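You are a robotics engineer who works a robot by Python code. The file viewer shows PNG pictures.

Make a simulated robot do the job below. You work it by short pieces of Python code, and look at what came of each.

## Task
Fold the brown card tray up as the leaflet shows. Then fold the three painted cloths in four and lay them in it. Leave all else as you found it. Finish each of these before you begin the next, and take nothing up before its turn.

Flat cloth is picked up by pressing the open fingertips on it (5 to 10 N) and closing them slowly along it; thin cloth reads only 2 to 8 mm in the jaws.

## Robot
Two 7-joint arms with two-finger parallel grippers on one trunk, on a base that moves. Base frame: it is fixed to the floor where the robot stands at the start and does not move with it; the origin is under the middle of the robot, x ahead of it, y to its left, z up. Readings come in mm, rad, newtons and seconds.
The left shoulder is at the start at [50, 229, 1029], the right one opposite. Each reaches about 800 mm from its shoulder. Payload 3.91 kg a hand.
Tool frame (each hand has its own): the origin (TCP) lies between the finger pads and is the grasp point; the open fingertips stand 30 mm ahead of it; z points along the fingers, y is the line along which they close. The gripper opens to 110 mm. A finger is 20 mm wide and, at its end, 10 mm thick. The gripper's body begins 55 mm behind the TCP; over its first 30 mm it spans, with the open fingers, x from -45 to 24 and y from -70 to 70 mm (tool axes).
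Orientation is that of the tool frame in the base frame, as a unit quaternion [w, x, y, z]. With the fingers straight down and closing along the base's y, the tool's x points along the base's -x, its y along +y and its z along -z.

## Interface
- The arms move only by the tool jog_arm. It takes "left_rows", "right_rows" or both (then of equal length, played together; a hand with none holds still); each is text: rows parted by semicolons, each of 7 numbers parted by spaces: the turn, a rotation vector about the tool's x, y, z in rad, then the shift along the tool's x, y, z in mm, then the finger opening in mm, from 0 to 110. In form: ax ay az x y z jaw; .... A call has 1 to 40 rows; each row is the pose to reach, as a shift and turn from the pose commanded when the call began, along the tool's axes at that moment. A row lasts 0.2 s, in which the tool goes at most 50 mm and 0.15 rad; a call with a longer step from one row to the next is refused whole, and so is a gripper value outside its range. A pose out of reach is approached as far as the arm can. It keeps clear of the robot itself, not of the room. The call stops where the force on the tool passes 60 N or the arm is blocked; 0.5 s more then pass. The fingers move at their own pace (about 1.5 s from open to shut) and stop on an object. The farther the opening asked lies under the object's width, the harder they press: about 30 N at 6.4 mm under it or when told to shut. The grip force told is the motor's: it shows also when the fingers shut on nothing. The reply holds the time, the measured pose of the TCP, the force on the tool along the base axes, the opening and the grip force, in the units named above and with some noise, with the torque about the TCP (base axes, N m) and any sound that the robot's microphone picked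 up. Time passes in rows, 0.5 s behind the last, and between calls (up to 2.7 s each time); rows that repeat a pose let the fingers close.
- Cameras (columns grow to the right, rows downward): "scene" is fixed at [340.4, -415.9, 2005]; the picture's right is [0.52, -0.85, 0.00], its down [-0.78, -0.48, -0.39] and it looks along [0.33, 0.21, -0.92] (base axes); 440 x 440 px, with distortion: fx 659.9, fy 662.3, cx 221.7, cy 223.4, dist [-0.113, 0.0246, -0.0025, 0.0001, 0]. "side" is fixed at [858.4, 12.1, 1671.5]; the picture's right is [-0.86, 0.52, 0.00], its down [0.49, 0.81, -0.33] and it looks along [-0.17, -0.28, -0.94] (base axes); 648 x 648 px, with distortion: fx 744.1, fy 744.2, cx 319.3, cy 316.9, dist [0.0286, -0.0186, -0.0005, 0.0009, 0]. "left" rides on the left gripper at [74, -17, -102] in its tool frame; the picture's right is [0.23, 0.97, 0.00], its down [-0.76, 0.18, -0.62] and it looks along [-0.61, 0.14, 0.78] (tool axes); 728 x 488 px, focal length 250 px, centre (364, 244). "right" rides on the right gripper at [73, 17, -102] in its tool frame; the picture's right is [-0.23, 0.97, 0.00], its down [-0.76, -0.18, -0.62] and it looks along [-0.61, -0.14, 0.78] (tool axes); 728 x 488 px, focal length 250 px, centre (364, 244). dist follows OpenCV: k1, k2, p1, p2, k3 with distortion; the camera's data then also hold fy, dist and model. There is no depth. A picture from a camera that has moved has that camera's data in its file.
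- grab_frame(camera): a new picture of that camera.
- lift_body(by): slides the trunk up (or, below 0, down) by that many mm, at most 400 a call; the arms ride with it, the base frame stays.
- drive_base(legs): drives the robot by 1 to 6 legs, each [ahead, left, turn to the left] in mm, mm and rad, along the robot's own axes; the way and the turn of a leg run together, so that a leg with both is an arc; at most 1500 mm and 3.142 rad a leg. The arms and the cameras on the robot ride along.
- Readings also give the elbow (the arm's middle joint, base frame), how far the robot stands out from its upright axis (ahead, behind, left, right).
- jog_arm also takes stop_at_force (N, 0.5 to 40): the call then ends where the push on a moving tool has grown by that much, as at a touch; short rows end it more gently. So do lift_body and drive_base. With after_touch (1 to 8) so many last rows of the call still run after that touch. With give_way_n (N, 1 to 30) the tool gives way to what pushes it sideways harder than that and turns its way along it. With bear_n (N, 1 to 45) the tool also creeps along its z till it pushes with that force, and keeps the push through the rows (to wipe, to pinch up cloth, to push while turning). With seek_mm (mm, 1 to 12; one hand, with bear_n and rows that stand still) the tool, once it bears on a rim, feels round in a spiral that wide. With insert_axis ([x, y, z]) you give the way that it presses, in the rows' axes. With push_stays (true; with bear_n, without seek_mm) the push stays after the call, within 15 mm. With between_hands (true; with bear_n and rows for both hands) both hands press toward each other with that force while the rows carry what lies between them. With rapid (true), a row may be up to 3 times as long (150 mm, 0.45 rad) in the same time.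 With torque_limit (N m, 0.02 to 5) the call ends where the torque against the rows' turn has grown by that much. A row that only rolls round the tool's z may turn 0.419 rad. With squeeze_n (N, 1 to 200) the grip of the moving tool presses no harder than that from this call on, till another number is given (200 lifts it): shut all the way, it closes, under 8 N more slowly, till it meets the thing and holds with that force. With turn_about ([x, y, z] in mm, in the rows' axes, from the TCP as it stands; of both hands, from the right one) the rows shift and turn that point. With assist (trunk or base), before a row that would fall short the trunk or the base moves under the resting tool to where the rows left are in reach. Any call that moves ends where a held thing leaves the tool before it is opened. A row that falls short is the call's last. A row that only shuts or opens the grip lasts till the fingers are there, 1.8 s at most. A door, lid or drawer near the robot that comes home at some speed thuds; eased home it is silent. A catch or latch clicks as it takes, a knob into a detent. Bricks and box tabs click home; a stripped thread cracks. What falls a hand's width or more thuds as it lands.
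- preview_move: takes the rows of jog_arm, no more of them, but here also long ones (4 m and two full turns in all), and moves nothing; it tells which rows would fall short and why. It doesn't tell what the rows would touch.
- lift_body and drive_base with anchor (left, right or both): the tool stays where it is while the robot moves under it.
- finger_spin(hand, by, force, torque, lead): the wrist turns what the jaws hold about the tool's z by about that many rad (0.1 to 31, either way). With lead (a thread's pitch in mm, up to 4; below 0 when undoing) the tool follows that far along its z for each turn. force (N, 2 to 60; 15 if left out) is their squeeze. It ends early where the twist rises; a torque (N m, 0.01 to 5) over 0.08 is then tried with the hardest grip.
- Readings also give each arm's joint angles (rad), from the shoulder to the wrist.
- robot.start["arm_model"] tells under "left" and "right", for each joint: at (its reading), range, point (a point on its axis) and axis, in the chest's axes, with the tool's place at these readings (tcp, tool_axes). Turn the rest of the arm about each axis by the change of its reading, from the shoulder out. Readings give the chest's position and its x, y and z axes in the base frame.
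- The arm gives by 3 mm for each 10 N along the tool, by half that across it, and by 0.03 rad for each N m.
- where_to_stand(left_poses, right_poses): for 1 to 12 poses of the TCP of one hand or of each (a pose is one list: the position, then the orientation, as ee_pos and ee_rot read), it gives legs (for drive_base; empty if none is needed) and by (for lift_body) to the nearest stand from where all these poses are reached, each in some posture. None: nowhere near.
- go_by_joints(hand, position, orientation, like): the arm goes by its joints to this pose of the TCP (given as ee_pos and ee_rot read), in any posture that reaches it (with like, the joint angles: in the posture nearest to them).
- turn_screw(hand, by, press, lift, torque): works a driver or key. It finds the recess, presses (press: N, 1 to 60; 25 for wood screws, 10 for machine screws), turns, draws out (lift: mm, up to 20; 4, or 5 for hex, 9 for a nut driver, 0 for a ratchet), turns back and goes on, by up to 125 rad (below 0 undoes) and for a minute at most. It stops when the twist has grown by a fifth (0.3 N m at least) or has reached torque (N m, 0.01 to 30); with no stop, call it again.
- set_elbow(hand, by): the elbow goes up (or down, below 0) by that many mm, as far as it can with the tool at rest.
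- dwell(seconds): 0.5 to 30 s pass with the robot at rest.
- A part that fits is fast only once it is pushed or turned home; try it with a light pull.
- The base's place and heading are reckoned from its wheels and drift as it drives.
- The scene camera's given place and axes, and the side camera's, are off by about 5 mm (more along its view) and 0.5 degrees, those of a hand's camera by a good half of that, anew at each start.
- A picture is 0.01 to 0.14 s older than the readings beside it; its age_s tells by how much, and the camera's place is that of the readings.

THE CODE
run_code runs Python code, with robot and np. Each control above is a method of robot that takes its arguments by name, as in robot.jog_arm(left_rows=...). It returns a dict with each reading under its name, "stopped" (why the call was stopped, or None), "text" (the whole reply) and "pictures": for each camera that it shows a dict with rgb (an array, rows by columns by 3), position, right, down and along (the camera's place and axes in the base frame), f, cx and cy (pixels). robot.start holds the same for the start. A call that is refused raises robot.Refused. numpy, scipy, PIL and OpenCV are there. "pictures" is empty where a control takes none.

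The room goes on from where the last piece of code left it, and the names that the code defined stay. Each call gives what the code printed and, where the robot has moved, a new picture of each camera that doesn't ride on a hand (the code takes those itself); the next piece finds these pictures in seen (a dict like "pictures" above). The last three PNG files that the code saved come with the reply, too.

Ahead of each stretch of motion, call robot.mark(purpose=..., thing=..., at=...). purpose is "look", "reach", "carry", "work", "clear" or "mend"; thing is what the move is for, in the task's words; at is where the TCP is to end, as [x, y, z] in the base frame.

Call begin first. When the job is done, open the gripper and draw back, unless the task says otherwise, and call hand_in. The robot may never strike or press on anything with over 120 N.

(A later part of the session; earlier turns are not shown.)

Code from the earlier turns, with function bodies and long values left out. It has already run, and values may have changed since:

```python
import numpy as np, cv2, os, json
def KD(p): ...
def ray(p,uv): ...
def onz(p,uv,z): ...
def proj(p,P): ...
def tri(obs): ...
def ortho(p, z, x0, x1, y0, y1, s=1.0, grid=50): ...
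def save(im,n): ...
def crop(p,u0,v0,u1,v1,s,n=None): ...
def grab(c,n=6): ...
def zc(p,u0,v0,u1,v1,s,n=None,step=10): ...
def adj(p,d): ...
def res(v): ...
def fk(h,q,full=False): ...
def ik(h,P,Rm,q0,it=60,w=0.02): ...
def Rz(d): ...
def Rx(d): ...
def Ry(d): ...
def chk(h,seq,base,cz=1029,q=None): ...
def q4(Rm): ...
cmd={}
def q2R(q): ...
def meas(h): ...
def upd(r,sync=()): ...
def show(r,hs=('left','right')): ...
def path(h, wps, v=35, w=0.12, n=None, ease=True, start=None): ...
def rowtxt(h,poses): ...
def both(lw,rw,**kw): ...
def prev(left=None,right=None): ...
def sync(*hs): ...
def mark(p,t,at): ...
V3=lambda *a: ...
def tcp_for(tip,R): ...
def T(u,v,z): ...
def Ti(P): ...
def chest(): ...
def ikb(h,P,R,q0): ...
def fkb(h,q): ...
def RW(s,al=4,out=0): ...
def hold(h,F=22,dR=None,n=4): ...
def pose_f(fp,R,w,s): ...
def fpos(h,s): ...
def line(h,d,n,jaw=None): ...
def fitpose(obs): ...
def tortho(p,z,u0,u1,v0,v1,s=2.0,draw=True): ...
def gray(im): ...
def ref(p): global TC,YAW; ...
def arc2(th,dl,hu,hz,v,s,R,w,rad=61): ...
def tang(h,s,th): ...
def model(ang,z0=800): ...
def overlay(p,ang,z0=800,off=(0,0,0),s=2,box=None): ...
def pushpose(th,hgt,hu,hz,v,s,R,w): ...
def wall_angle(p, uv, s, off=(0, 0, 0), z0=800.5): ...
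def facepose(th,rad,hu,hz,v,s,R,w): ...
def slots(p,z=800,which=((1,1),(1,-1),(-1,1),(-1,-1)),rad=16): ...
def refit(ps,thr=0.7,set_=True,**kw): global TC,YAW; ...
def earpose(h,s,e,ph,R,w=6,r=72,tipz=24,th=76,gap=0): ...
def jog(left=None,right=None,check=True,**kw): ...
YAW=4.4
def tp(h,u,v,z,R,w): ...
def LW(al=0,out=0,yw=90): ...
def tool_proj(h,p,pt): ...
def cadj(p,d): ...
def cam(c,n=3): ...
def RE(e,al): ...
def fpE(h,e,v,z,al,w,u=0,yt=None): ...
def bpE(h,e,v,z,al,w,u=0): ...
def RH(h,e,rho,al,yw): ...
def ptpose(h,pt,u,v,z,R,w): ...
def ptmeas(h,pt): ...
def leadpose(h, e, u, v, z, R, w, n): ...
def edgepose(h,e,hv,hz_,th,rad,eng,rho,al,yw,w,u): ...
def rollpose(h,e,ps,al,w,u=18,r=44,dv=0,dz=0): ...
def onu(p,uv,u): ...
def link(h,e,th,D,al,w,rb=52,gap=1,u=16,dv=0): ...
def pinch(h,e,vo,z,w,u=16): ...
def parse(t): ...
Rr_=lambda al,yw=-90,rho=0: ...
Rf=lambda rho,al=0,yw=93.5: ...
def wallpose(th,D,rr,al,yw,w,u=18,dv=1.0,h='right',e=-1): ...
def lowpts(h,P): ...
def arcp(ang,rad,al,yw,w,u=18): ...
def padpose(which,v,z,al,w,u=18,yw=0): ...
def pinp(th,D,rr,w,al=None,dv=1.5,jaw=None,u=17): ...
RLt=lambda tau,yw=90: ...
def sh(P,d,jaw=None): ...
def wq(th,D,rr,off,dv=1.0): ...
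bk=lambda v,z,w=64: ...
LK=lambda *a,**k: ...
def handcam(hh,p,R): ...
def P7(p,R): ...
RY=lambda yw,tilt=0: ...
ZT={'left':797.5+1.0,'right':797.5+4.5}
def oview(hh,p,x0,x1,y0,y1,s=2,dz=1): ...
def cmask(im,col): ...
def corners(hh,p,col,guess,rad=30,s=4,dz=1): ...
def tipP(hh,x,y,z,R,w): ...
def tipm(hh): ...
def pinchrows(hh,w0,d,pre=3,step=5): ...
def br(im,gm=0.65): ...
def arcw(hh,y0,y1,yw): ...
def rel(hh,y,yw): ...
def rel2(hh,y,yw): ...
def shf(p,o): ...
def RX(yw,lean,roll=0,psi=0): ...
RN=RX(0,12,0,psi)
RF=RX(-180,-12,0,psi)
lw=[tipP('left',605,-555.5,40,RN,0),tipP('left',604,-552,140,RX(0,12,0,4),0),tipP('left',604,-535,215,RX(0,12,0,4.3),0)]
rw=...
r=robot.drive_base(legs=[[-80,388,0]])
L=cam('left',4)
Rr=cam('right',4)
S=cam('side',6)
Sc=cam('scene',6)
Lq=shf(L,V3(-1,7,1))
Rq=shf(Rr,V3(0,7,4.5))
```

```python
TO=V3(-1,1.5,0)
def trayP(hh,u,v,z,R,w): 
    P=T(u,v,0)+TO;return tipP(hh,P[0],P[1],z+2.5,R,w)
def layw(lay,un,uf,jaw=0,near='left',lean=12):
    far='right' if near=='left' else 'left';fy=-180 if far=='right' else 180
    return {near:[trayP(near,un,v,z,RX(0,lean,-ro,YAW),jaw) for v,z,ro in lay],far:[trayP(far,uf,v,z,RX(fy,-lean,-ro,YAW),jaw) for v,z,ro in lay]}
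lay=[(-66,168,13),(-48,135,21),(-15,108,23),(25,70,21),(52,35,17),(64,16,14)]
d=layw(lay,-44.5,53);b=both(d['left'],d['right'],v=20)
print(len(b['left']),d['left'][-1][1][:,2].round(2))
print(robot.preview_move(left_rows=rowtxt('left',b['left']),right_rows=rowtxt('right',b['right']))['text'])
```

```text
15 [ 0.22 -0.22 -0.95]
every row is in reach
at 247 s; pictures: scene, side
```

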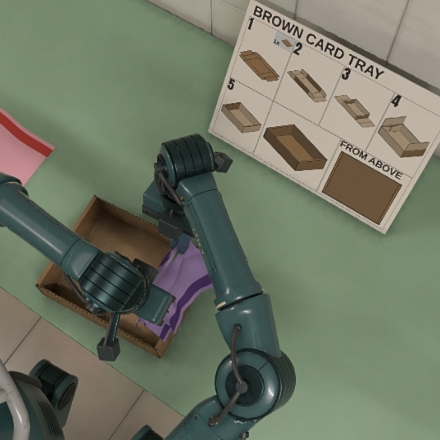

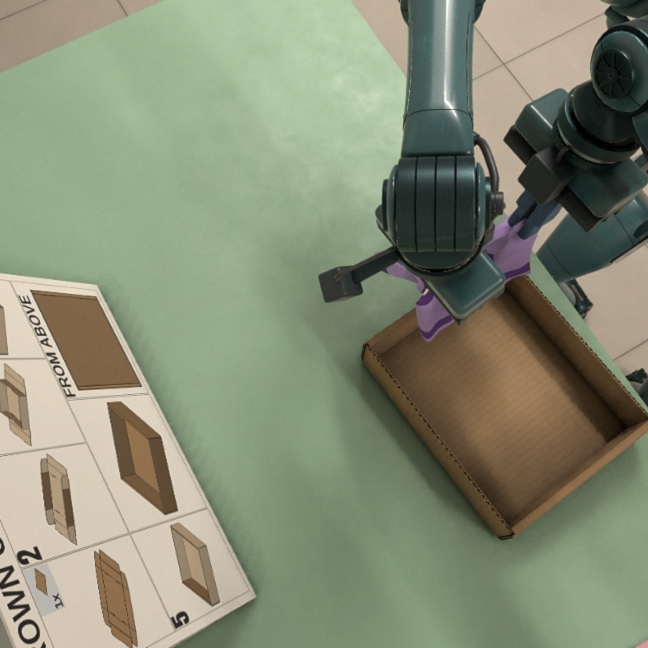

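```python
def wallgap(hh,rows):
    pts=[V3(x,y,z) for x in np.linspace(-45,24,6) for y in np.linspace(-70,70,15) for z in(-55,-70)]
    m=1e9
    for p,R,w in rows:
        Q=np.array([Ti(p+R@c-TO) for c in pts]);Q[:,2]-=ZT[hh]+2.5
        du=np.abs(np.abs(Q[:,0])-104)-2;dv=np.abs(np.abs(Q[:,1])-125)-6
        m=min(m,np.hypot(np.maximum(du,0),np.maximum(Q[:,2]-61,0)).min(),np.hypot(np.maximum(dv,0),np.maximum(Q[:,2]-65,0)).min())
    return round(m,1)
print(wallgap('left',b['left']),wallgap('right',b['right']))
mark('carry','purple cloth: lay it in the tray',b['left'][-1][0])
r=jog(**b);print(Ti(tipm('left')).round(1),Ti(tipm('right')).round(1))
L=cam('left',2);Rr=cam('right',2);save(np.vstack([L['rgb'],Rr['rgb']]),'l.png')
S=cam('side',6);Sc=cam('scene',6);save(np.hstack([zc(S,350,240,650,550,2),np.vstack([zc(Sc,20,180,227,386,3),np.zeros((2,621,3),np.uint8)])]),'s.png') if False else zc(Sc,20,180,230,380,4,'s.png')
```

```text
14.7 14.7
t=250.4 stop=None ["left joints allow a turn about the tool's z of: [1.571, -4.538]", "right joints allow a turn about the tool's z of: [2.094, -4.014]", 'stops so far: 1, the hardest at 68 N']
  left p=[517.6, 19.9, 847.0] F=[0.8, 0.1, 3.3] T=[-0.05, 0.01, -0.02] w=3.8 g=30.0 q=[1.6, 0.77, -1.61, 2.32, -1.8, 1.31, -1.46]
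  right p=[627.7, 27.9, 849.4] F=[0.0, -0.2, 1.2] T=[-0.04, -0.01, -0.01] w=3.4 g=30.0 q=[1.74, -0.37, -1.98, 0.72, -1.08, 1.72, 0.97]
[-45.7  66.   20.1] [52.2 66.  18.9]
at 250 s; pictures: scene, side, l.png, s.png
```

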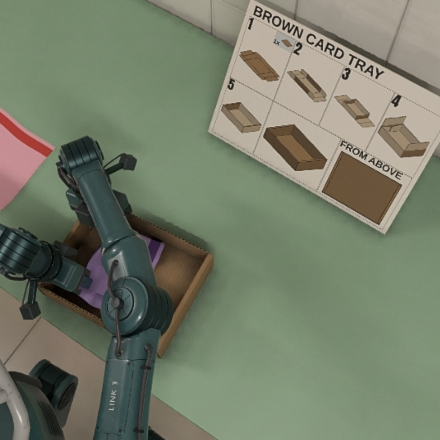

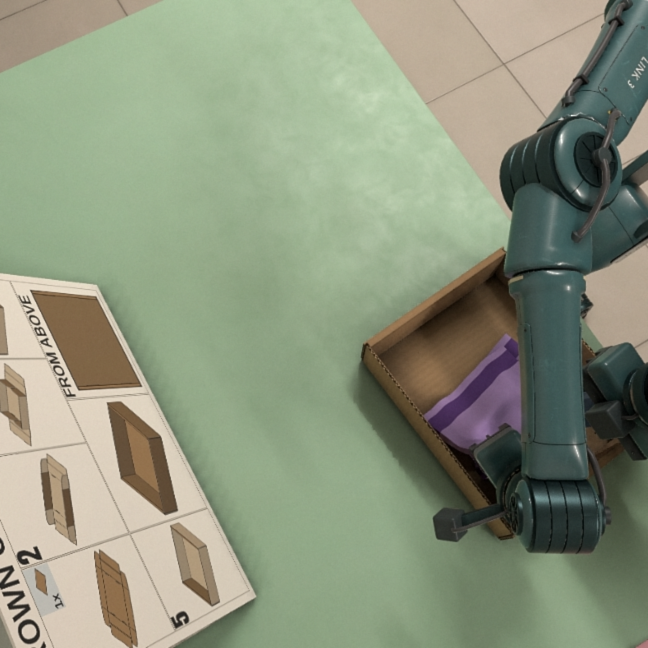

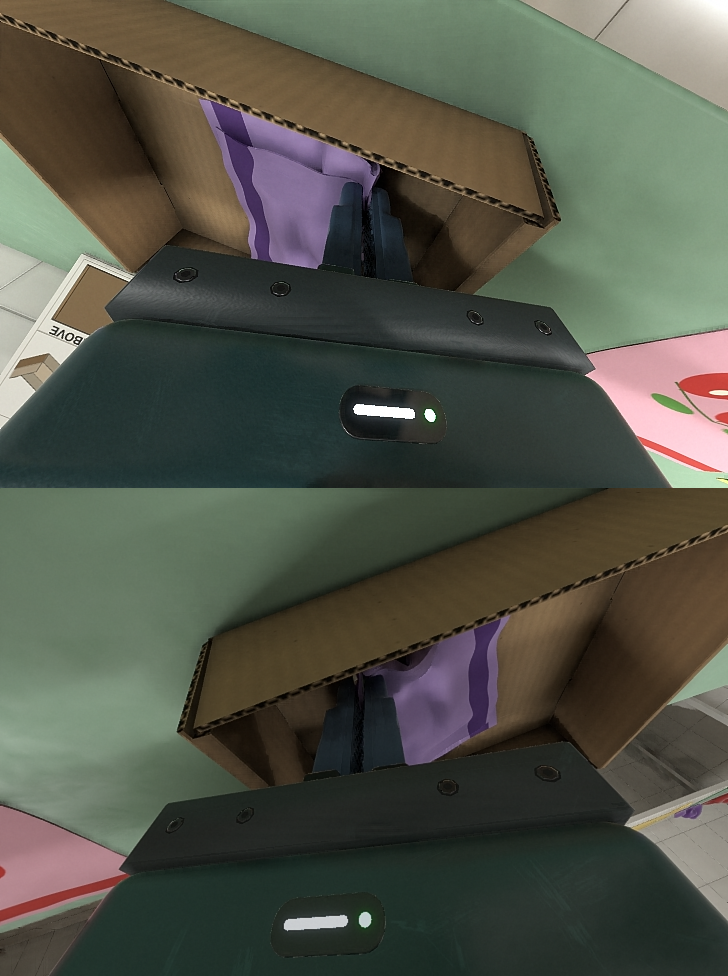

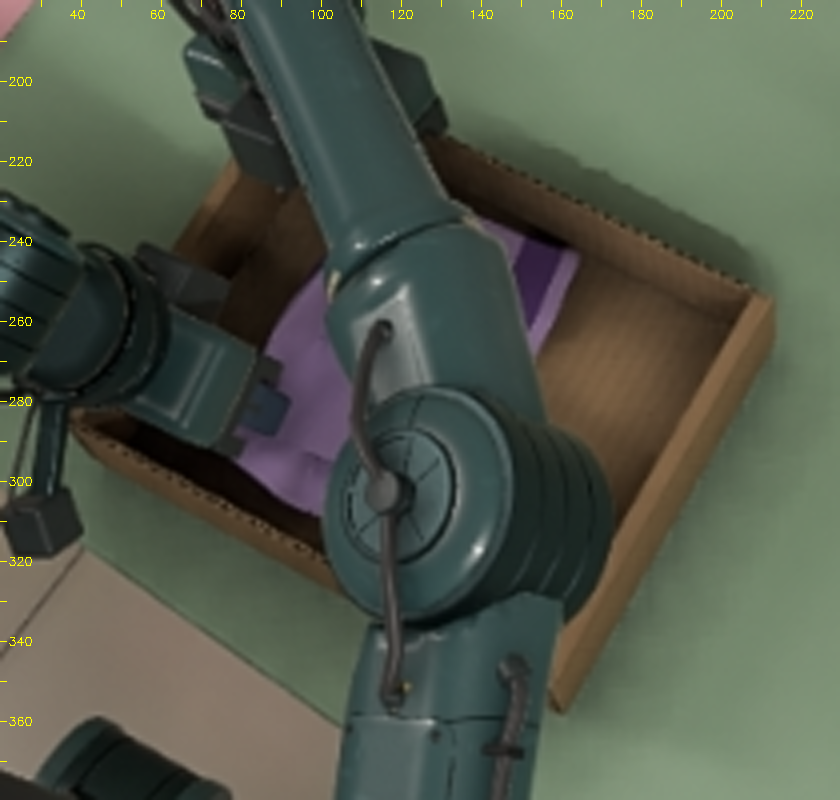

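```python
def relw(v0,z0,ro,un,uf,sg=1,near='left',lean=12):
    far='right' if near=='left' else 'left';fy=-180 if far=='right' else 180
    out={near:[],far:[]}
    for dv,dz,j,du in[(0,2,16,0),(2,7,28,0),(6,22,34,2),(12,50,36,6)]:
        out[near].append(trayP(near,un-du,v0+sg*dv,z0+dz,RX(0,lean,-ro,YAW),j));out[far].append(trayP(far,uf+du,v0+sg*dv,z0+dz,RX(fy,-lean,-ro,YAW),j))
    return out
b=relw(64,16,14,-44.5,53)
lw=[trayP('left',-55,85,105,RX(10,9,-10,YAW),44),tipP('left',540,70,140,RY(50,3),60),tipP('left',560,70,150,RY(90),70)]
rw=[trayP('right',62,55,105,RX(-178,-10,-8,YAW),44),tipP('right',620,-120,140,RY(-145,-4),60),tipP('right',560,-212,150,RY(-90),70)]
n=max(len(path('left',lw,v=34,w=0.14,start=b['left'][-1])),len(path('right',rw,v=34,w=0.14,start=b['right'][-1])))
b['left']+=path('left',lw,n=n,v=34,w=0.14,start=b['left'][-1]);b['right']+=path('right',rw,n=n,v=34,w=0.14,start=b['right'][-1])
mark('clear','purple cloth: let go and draw back',b['left'][-1][0])
r=jog(**b);print(tipm('left'),tipm('right'))
L=cam('left',3);Rr=cam('right',3);save(np.vstack([L['rgb'],Rr['rgb']]),'l.png')
Sc=cam('scene',8);zc(Sc,20,180,230,380,4,'s.png')
```

```text
Traceback (most recent call last):
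  File "code129", line 13, in <module>
    r=jog(**b);print(tipm('left'),tipm('right'))
  File "code38", line 9, in jog
    if 'every row is in reach' not in t: raise RuntimeError('not moved: '+t)
                                         ^^^^^^^^^^^^^^^^^^^^^^^^^^^^^^^^^^^
RuntimeError: not moved: right hand would fall short: row 4 (row 4: joint 2 at its end (1 is at the shoulder); short by 5.0 mm and 0.0 rad; another posture of the arm reaches the last pose; with assist the robot looks for a place from which the rows are in reach)
at 250 s; pictures: scene, side
```

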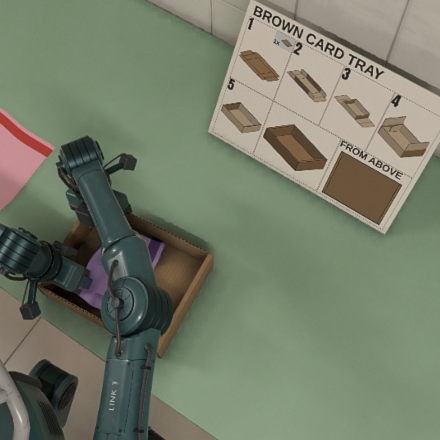

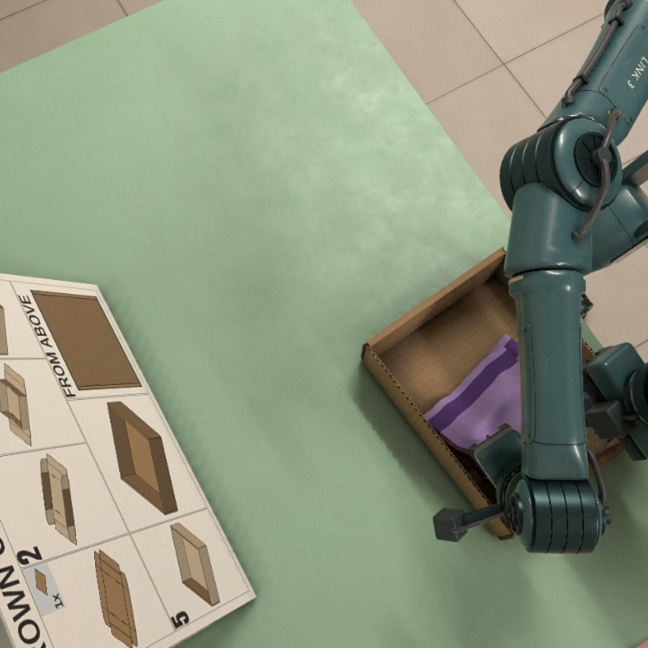

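```python
def relw(v0,z0,ro,un,uf,sg=1,near='left',lean=12):
    far='right' if near=='left' else 'left';fy=-180 if far=='right' else 180
    out={near:[],far:[]}
    for dv,dz,j,du,k in[(0,2,16,0,1),(2,7,28,0,.9),(6,22,34,2,.7),(11,50,36,5,.45)]:
        out[near].append(trayP(near,un-du,v0+sg*dv,z0+dz,RX(0,lean,-ro*k,YAW),j));out[far].append(trayP(far,uf+du,v0+sg*dv,z0+dz,RX(fy,-lean,-ro*k,YAW),j))
    return out
def addpath(b,lw,rw,**kw):
    n=max(len(path('left',lw,start=b['left'][-1],**kw)),len(path('right',rw,start=b['right'][-1],**kw)))
    b['left']+=path('left',lw,n=n,start=b['left'][-1],**kw);b['right']+=path('right',rw,n=n,start=b['right'][-1],**kw);return b
b=relw(64,16,14,-44.5,53)
lw=[trayP('left',-55,85,105,RX(10,9,-4,YAW),44),tipP('left',540,70,140,RY(50,3),60),tipP('left',560,70,150,RY(90),70)]
rw=[trayP('right',60,50,105,RX(-178,-10,-2,YAW),44),tipP('right',620,-120,140,RY(-145,-4),60),tipP('right',560,-212,150,RY(-90),70)]
b=addpath(b,lw,rw,v=34,w=0.14)
mark('clear','purple cloth: let go and draw back',b['left'][-1][0])
r=jog(**b);print(tipm('left'),tipm('right'))
L=cam('left',3);Rr=cam('right',3);save(np.vstack([L['rgb'],Rr['rgb']]),'l.png')
Sc=cam('scene',8);zc(Sc,20,180,230,380,4,'s.png')
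```

```text
t=254.6 stop=None ["left joints allow a turn about the tool's z of: [2.618, -3.84]", "right joints allow a turn about the tool's z of: [3.84, -2.618]", 'stops so far: 1, the hardest at 68 N']
  left p=[559.9, 70.9, 978.7] F=[-0.3, -0.3, -0.3] T=[0.04, -0.03, -0.01] w=69.4 g=0.2 q=[1.94, 0.7, -1.56, 1.91, -1.22, 1.71, -0.33]
  right p=[559.2, -212.4, 982.5] F=[0.2, 0.0, 0.0] T=[-0.02, 0.02, -0.01] w=70.1 g=0.1 q=[1.99, 0.72, -1.61, 1.92, -1.19, 1.68, -0.35]
[559.9  70.9 150.2] [ 559.3 -212.4  150.5]
at 255 s; pictures: scene, side, l.png, s.png
```

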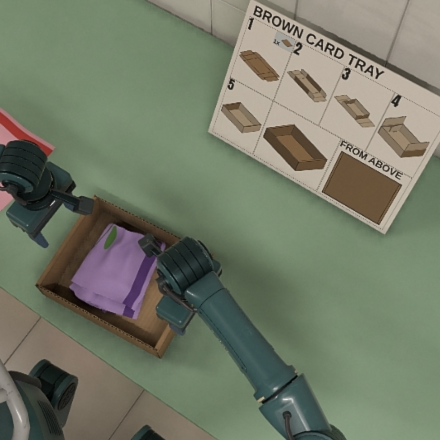

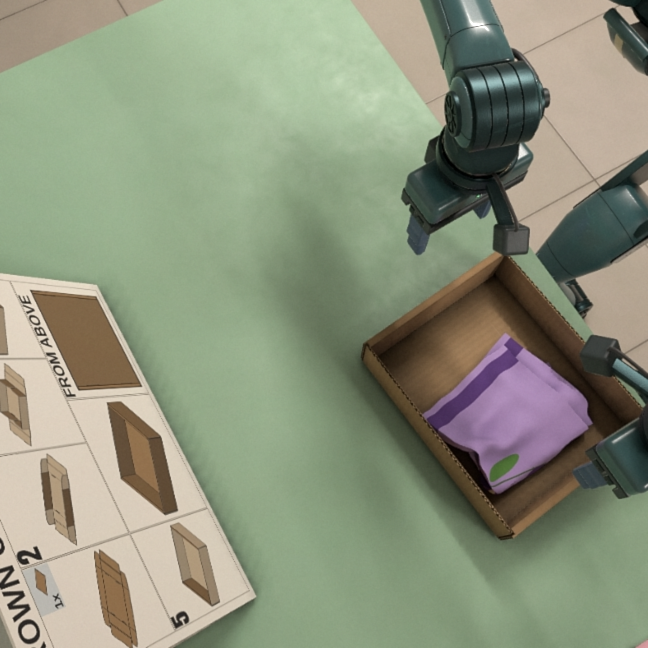

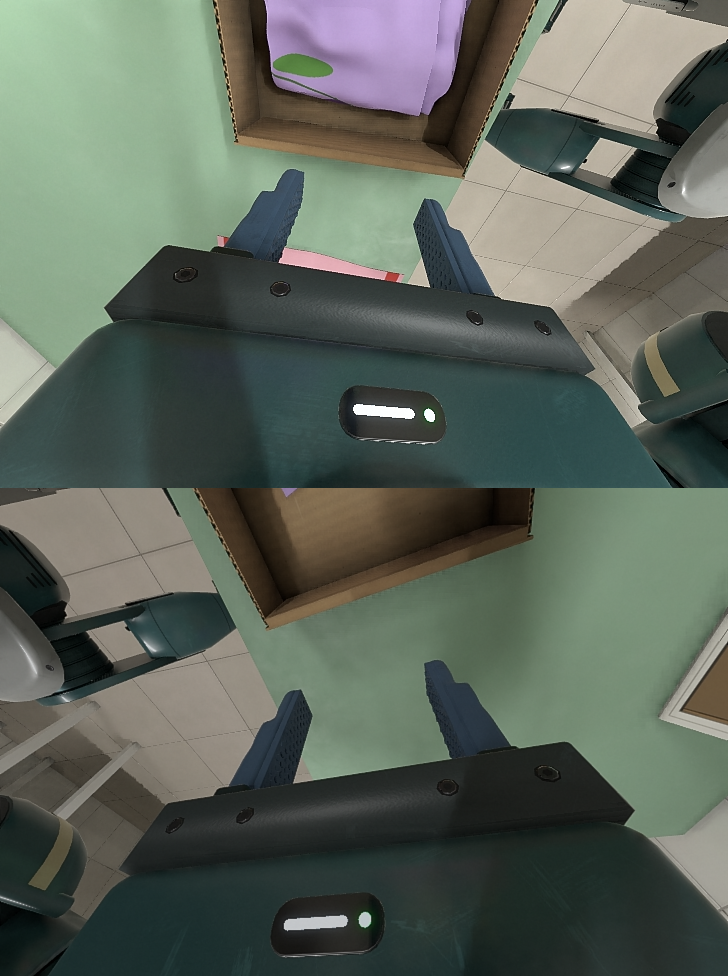

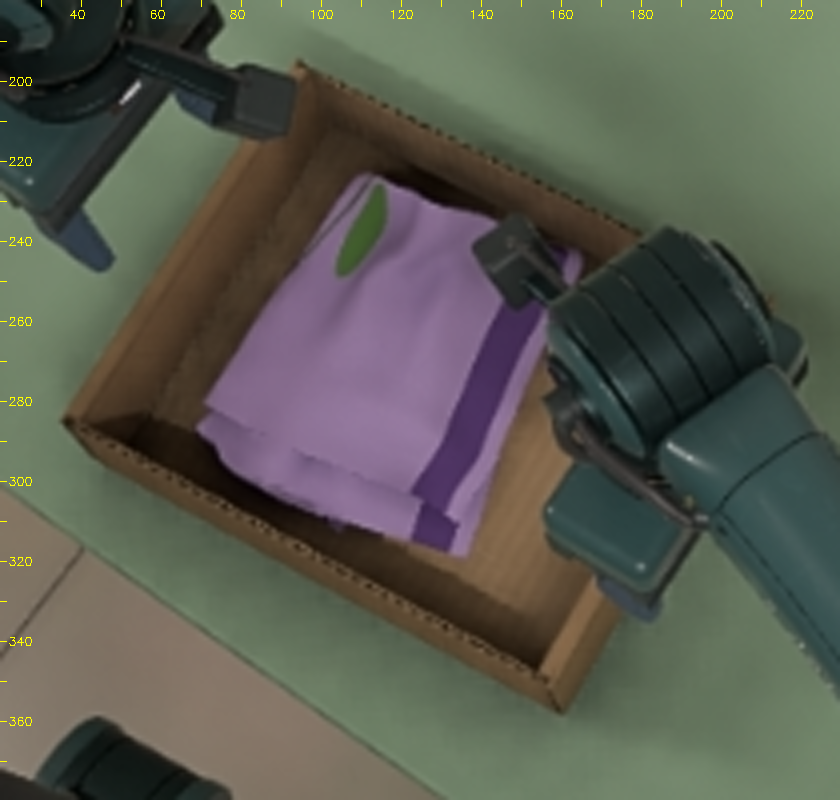

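```python
S=cam('side',10);Sc=cam('scene',12);L=cam('left',6)
save(br(zc(S,410,320,610,510,5)),'s.png');save(br(zc(Sc,60,210,180,330,8),0.55),'sc.png');save(br(zc(L,240,0,500,140,4)),'l.png')
```

```text
at 255 s; pictures: s.png, sc.png, l.png
```

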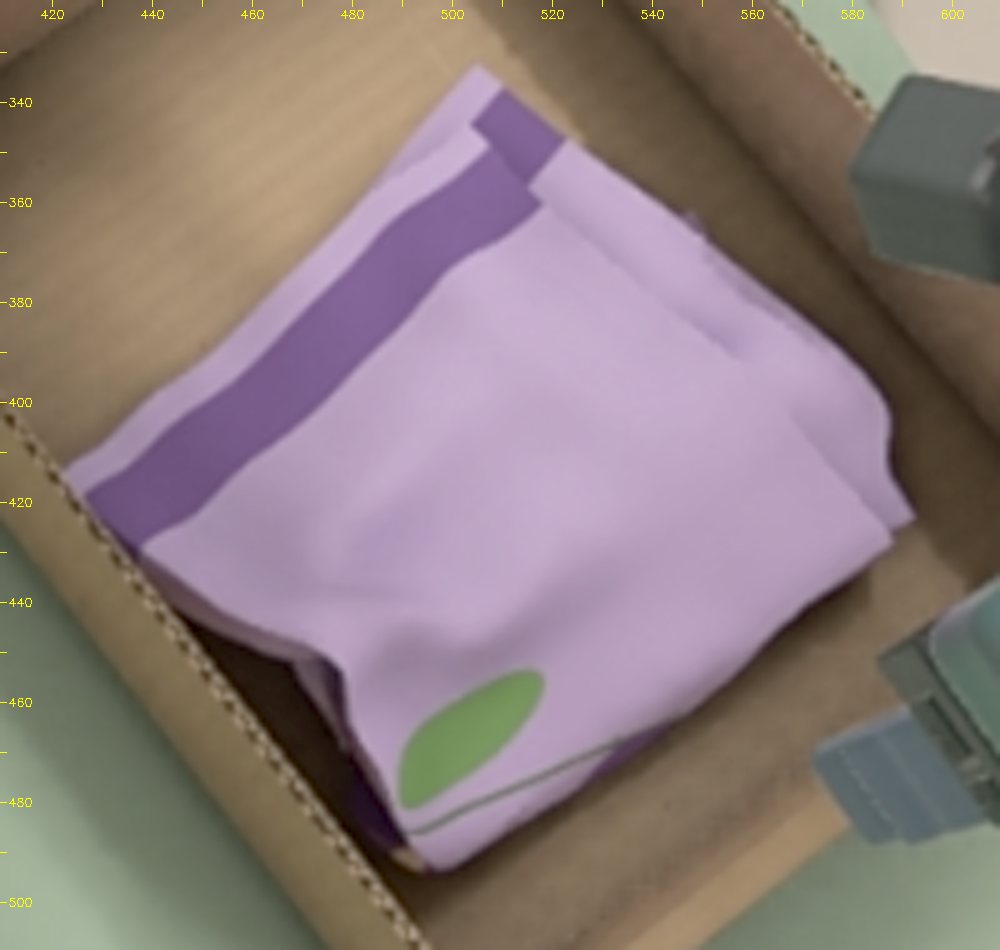

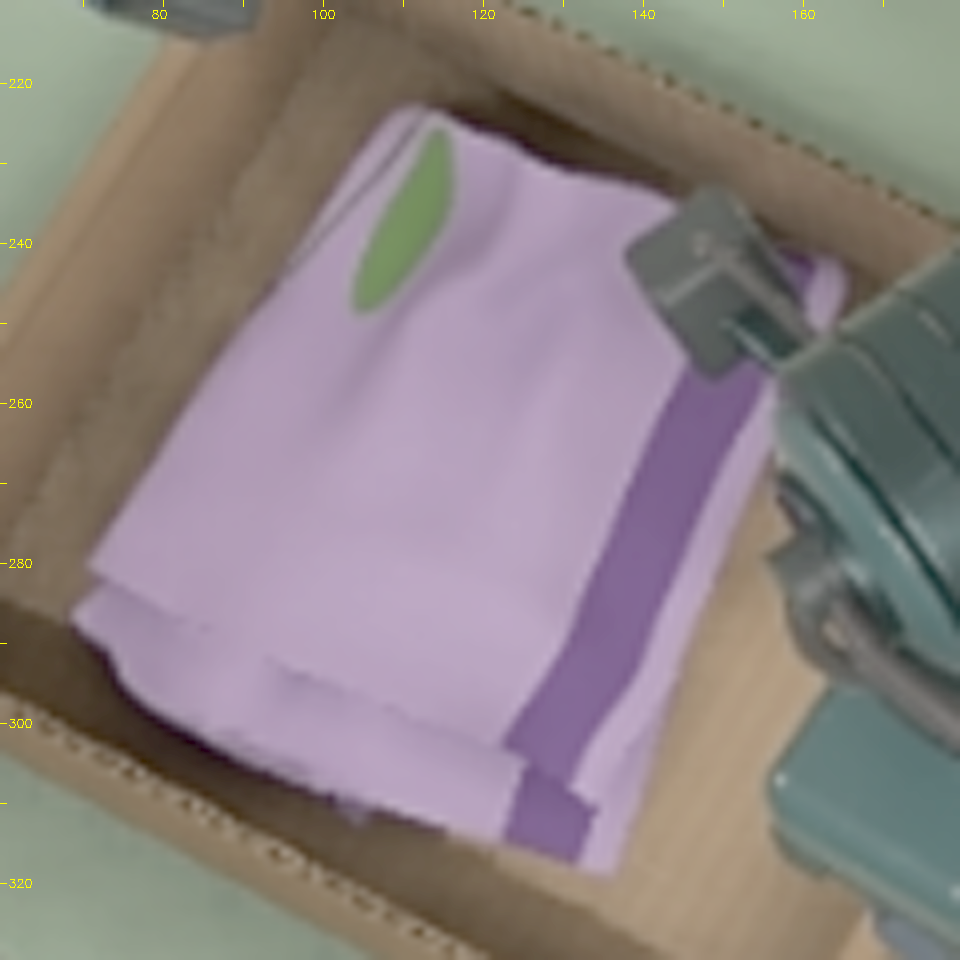

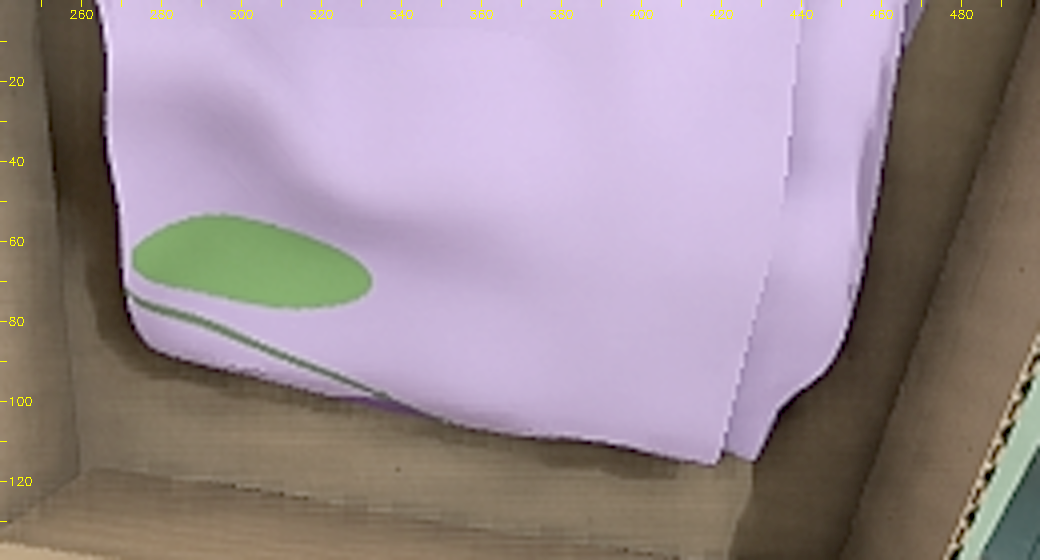

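```python
for k,a,c in[('peek',(548,362),(104.5,312)),('upper near corner',(505,332.5),(136.5,319)),('upper top-layer corner',(504,344),(134,310.5)),('fold near',(592.5,423),(68.5,286.5)),('fold near top',(588,428),(71,280.5)),('fold far',(494,494),(111,222.5)),('far corner',(422,413),(165,243))]:
    X,e=tri([(S,a),(Sc,c)]);print(k,(Ti(X)-[0,0,800]).round(1),e)
im=tortho(S,812,-120,120,-130,130,4,draw=False).astype(np.float32)
g=im.mean(2);hp=g-cv2.GaussianBlur(g,(0,0),40);save(np.clip(128+cv2.GaussianBlur(hp,(0,0),3)*10,0,255).astype(np.uint8)[...,None].repeat(3,2),'s.png')
m=cmask(im,'purple');lo,hi=np.percentile(g[m],[35,99.5]);save(np.clip((cv2.GaussianBlur(g,(0,0),3)-lo)/(hi-lo)*255,0,255).astype(np.uint8)[...,None].repeat(3,2),'s.png')
im=tortho(Sc,812,-120,120,-130,130,4,draw=False).astype(np.float32);g=im.mean(2);m=cmask(im,'purple');lo,hi=np.percentile(g[m],[25,99.5]);save(np.clip((cv2.GaussianBlur(g,(0,0),4)-lo)/(hi-lo)*255,0,255).astype(np.uint8)[...,None].repeat(3,2),'sc.png')
```

```text
peek [-76.1   6.3   4.8] [0.4, 0.4]
upper near corner [-59.  -52.9   2.4] [0.1, 0.1]
upper top-layer corner [-47.5 -41.7   5.8] [0.3, 0.3]
fold near [-66.9  91.9  10.2] [0.4, 0.4]
fold near top [-55.8  92.4  16.5] [0.2, 0.2]
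fold far [81.  86.2 19.8] [0.6, 0.6]
far corner [ 91.1 -31.4  27.3] [0.2, 0.2]
at 255 s; pictures: s.png, sc.png
```

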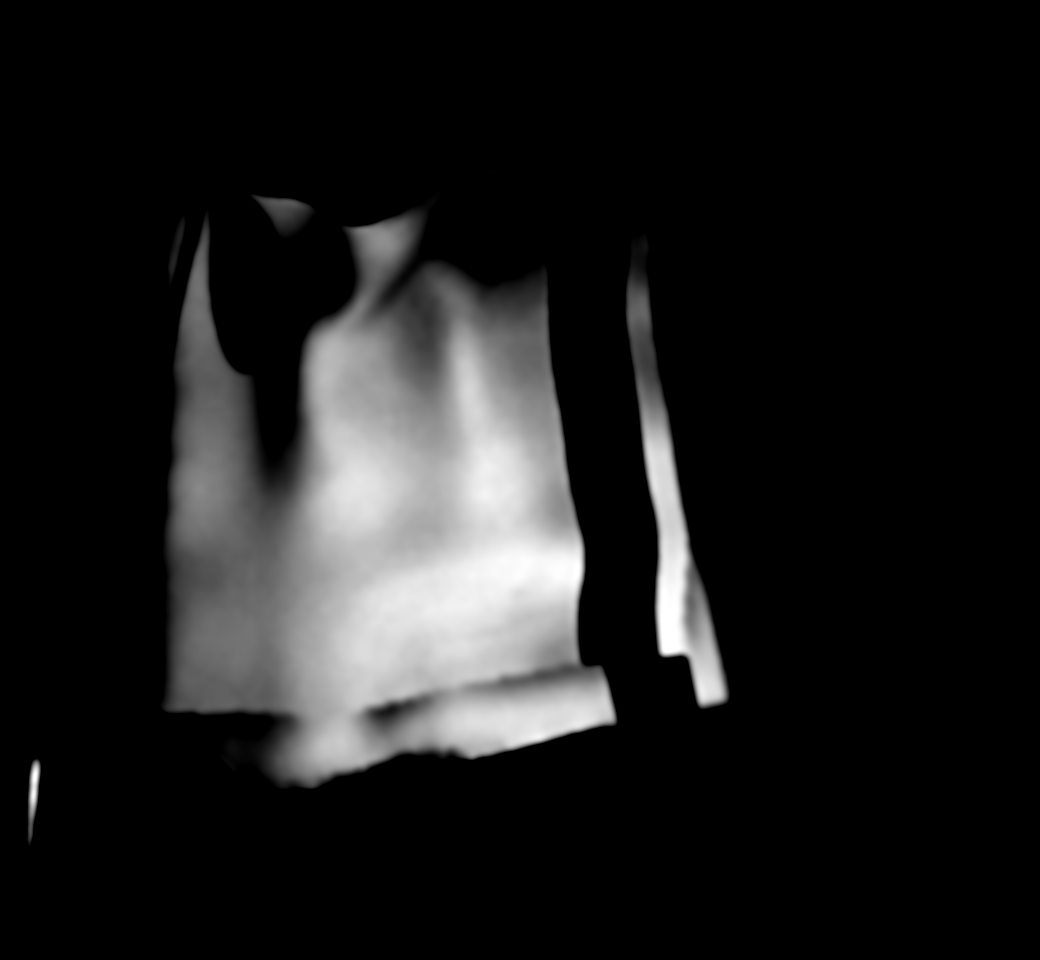

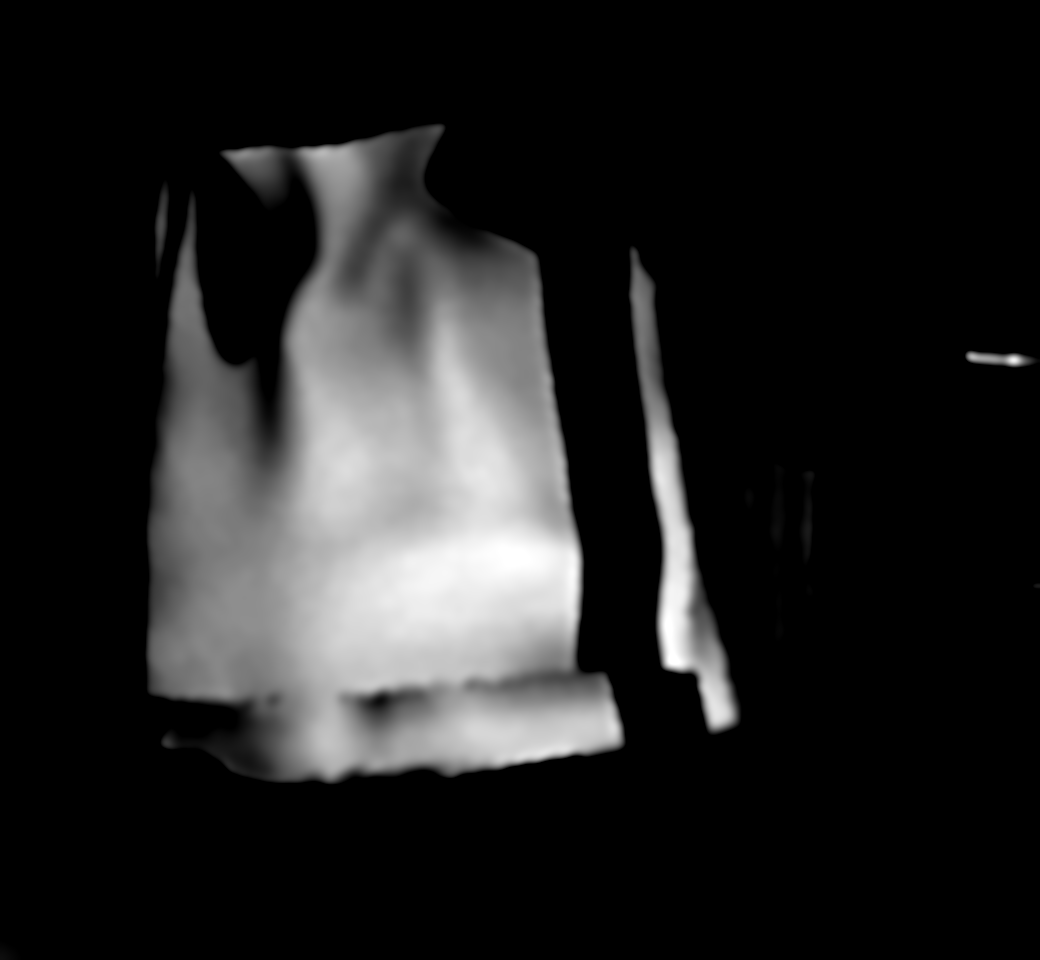

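```python
RNt=RX(0,12,0,YAW);RFt=RX(-180,-12,0,YAW);W0=34
lw=[tipP('left',535,62,135,RY(45,5),52),trayP('left',-43,83,80,RX(3,11,0,YAW),W0),trayP('left',-42,82,13,RNt,W0)]
rw=[tipP('right',630,-100,138,RY(-140,-6),52),trayP('right',62,68,92,RX(-178,-12,0,YAW),W0),trayP('right',60,77,15,RFt,W0)]
b=both(lw,rw,v=30,w=0.14);print(wallgap('left',b['left']),wallgap('right',b['right']))
mark('mend','purple cloth: take it by the second fold',lw[-1][0])
r=jog(**b);print(Ti(tipm('left')).round(1),Ti(tipm('right')).round(1))
L=cam('left',2);Rr=cam('right',2);save(np.vstack([br(zc(L,200,60,520,280,3)),br(zc(Rr,200,60,520,280,3))]),'l.png')
```

```text
26.2 28.2
t=258.1 stop=None ["left joints allow a turn about the tool's z of: [1.571, -4.538]", "right joints allow a turn about the tool's z of: [2.094, -4.014]", 'stops so far: 1, the hardest at 68 N']
  left p=[519.2, 30.8, 843.3] F=[-0.5, 0.0, 0.3] T=[-0.04, -0.06, -0.01] w=32.9 g=0.1 q=[1.66, 0.63, -1.67, 2.25, -1.76, 1.52, -1.43]
  right p=[634.0, 33.9, 848.4] F=[0.2, 0.2, 0.3] T=[-0.05, 0.01, 0.0] w=33.1 g=0.0 q=[1.73, -0.22, -1.88, 0.87, -1.06, 1.54, 0.95]
[-43.2  84.2  15.5] [58.9 78.5 17.1]
at 258 s; pictures: scene, side, l.png
```

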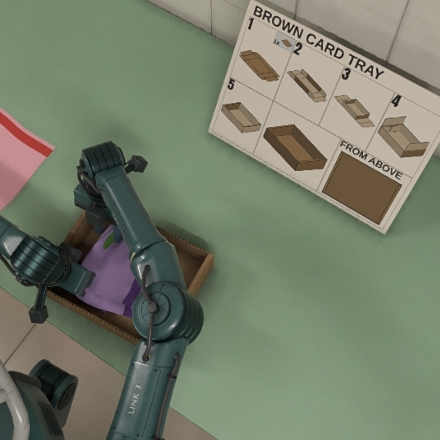

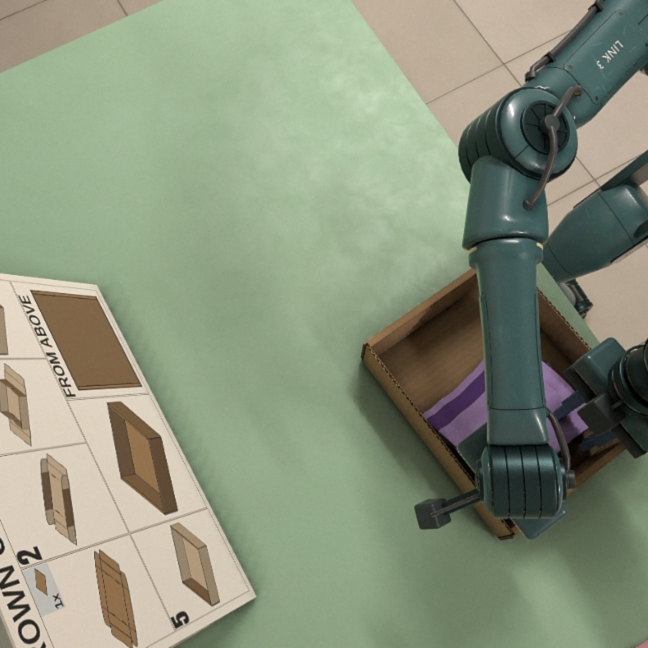

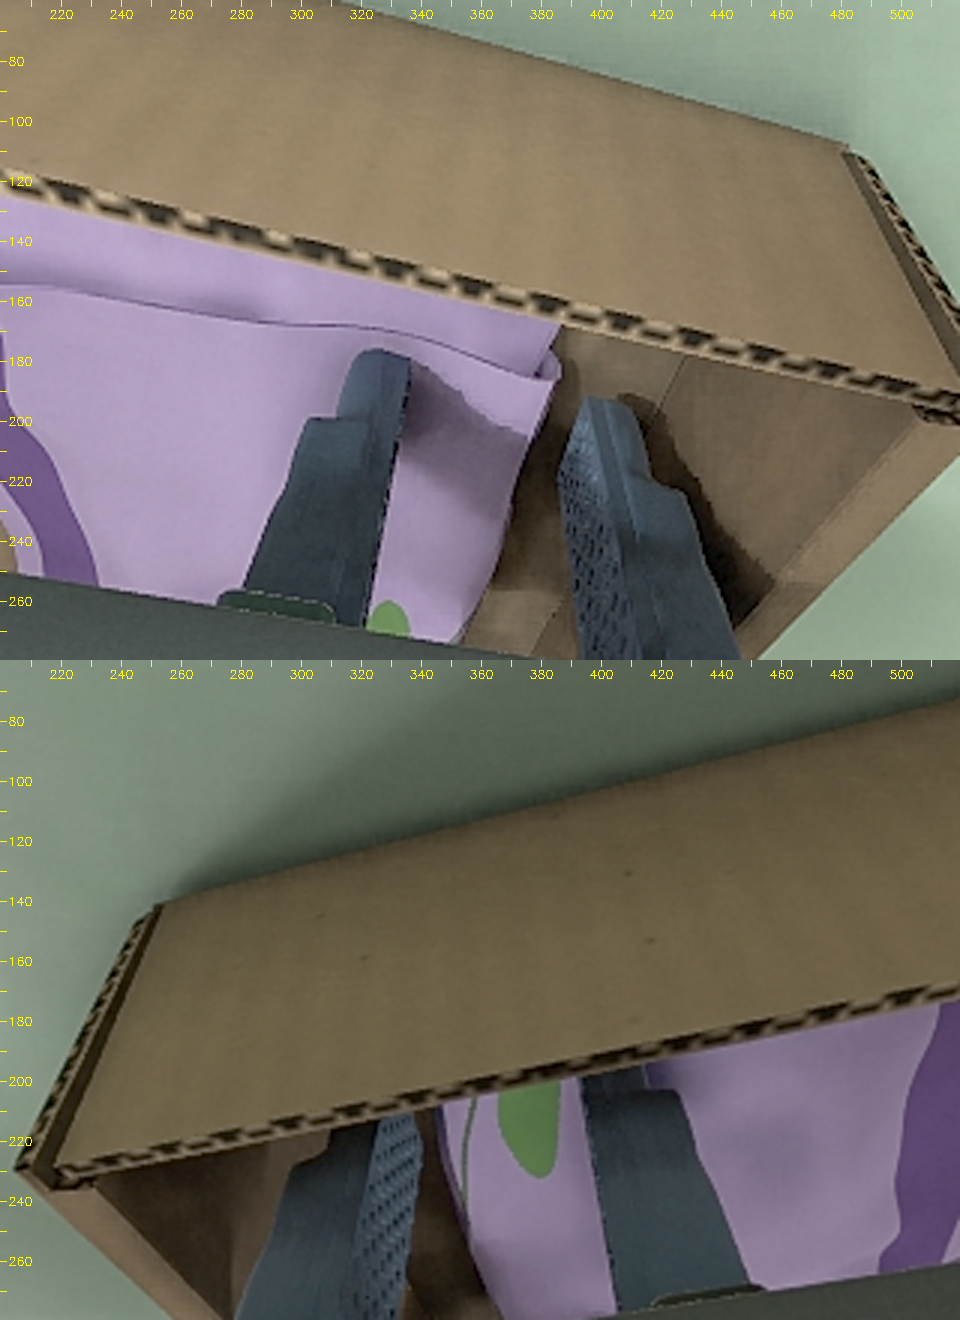

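```python
dv_=Rz(YAW)@V3(0,-1,0)
mark('mend','purple cloth: pinch the second fold',cmd['left'][0])
r=jog(left=pinchrows('left',W0,dv_*0.8,pre=5,step=7),right=pinchrows('right',W0,dv_*0.8,pre=5,step=7),bear_n=6,squeeze_n=25)
tl,tr_=Ti(tipm('left')-TO),Ti(tipm('right')-TO);print(tl.round(1),tr_.round(1))
L=cam('left',2);Rr=cam('right',2);im0=np.vstack([br(zc(L,200,60,520,280,2)),br(zc(Rr,200,60,520,280,2))]);save(im0,'l.png')
```

```text
t=260.7 stop=None ["left joints allow a turn about the tool's z of: [1.571, -4.538]", "right joints allow a turn about the tool's z of: [2.094, -4.014]", 'stops so far: 1, the hardest at 68 N']
  left p=[521.9, 19.0, 839.8] F=[0.5, 1.1, 4.0] T=[-0.03, -0.11, -0.02] w=3.4 g=29.4 q=[1.65, 0.58, -1.67, 2.22, -1.77, 1.52, -1.42]
  right p=[632.2, 22.3, 840.0] F=[-1.1, 1.5, 5.0] T=[0.0, 0.01, 0.0] w=4.2 g=29.6 q=[1.72, -0.17, -1.88, 0.95, -1.07, 1.51, 0.97]
[-40.4  70.6  12. ] [57.2 65.7  8.6]
at 261 s; pictures: scene, side, l.png
```

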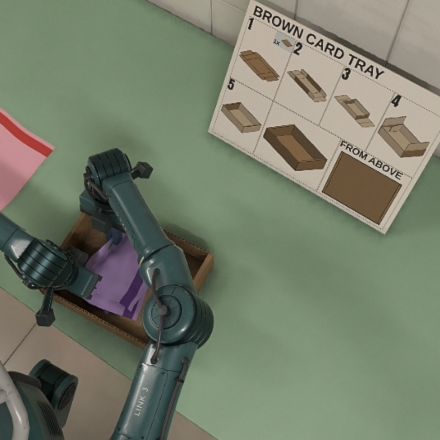

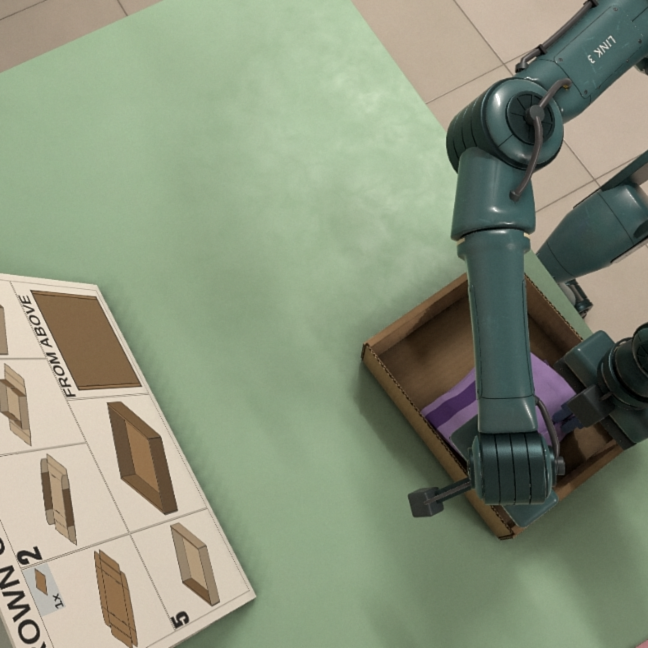

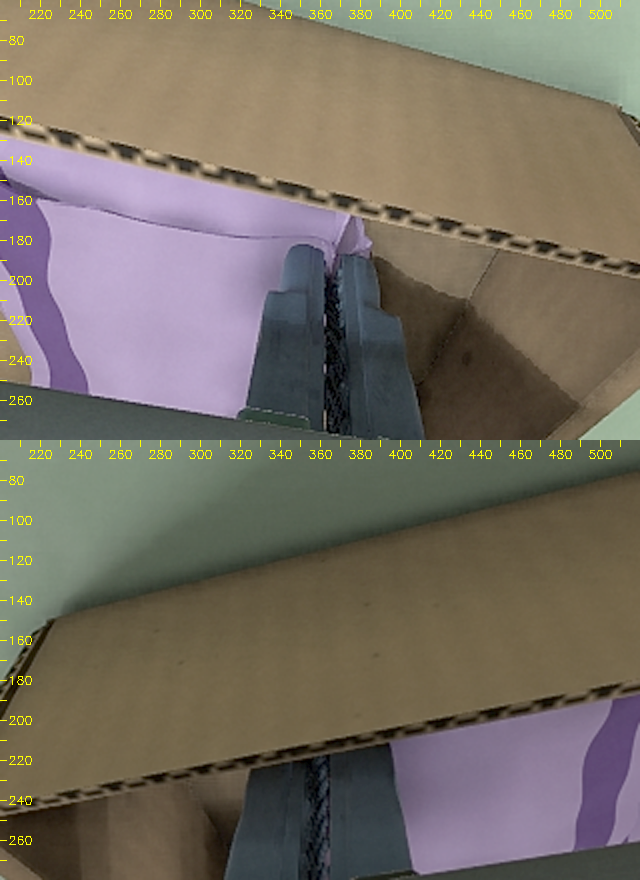

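```python
un,uf=-42,56
d=layw([(58,55,0),(15,125,0),(-55,165,0)],un,uf);b=both(d['left'],d['right'],v=24)
mark('mend','purple cloth: lift it to hang free',b['left'][-1][0])
r=jog(**b);sync('left','right');print(Ti(tipm('left')-TO).round(1),Ti(tipm('right')-TO).round(1))
robot.grab_frame(camera='left')
L=cam('left',2);Rr=cam('right',2);save(np.vstack([br(zc(L,200,20,520,280,2)),br(zc(Rr,200,20,520,280,2))]),'l.png')
S=cam('side',4);Sc=cam('scene',6);save(np.hstack([zc(S,400,200,600,400,4),zc(Sc,80,210,240,370,5)]),'s.png')
```

```text
t=263.4 stop=None ["left joints allow a turn about the tool's z of: [1.571, -5.061]", "right joints allow a turn about the tool's z of: [2.443, -4.014]", 'stops so far: 1, the hardest at 68 N']
  left p=[530.9, -106.5, 993.8] F=[0.7, 0.1, -0.3] T=[-0.02, -0.11, -0.02] w=3.4 g=29.7 q=[1.91, 0.15, -1.42, 1.78, -1.41, 1.73, -1.42]
  right p=[639.3, -97.8, 997.0] F=[-1.0, -0.1, -0.2] T=[-0.03, 0.06, 0.0] w=4.0 g=28.9 q=[2.0, 0.18, -1.76, 1.18, -0.98, 1.76, 0.93]
[-41.1 -55.2 165.9] [ 55.4 -54.7 165.6]
at 267 s; pictures: scene, side, l.png, s.png
```

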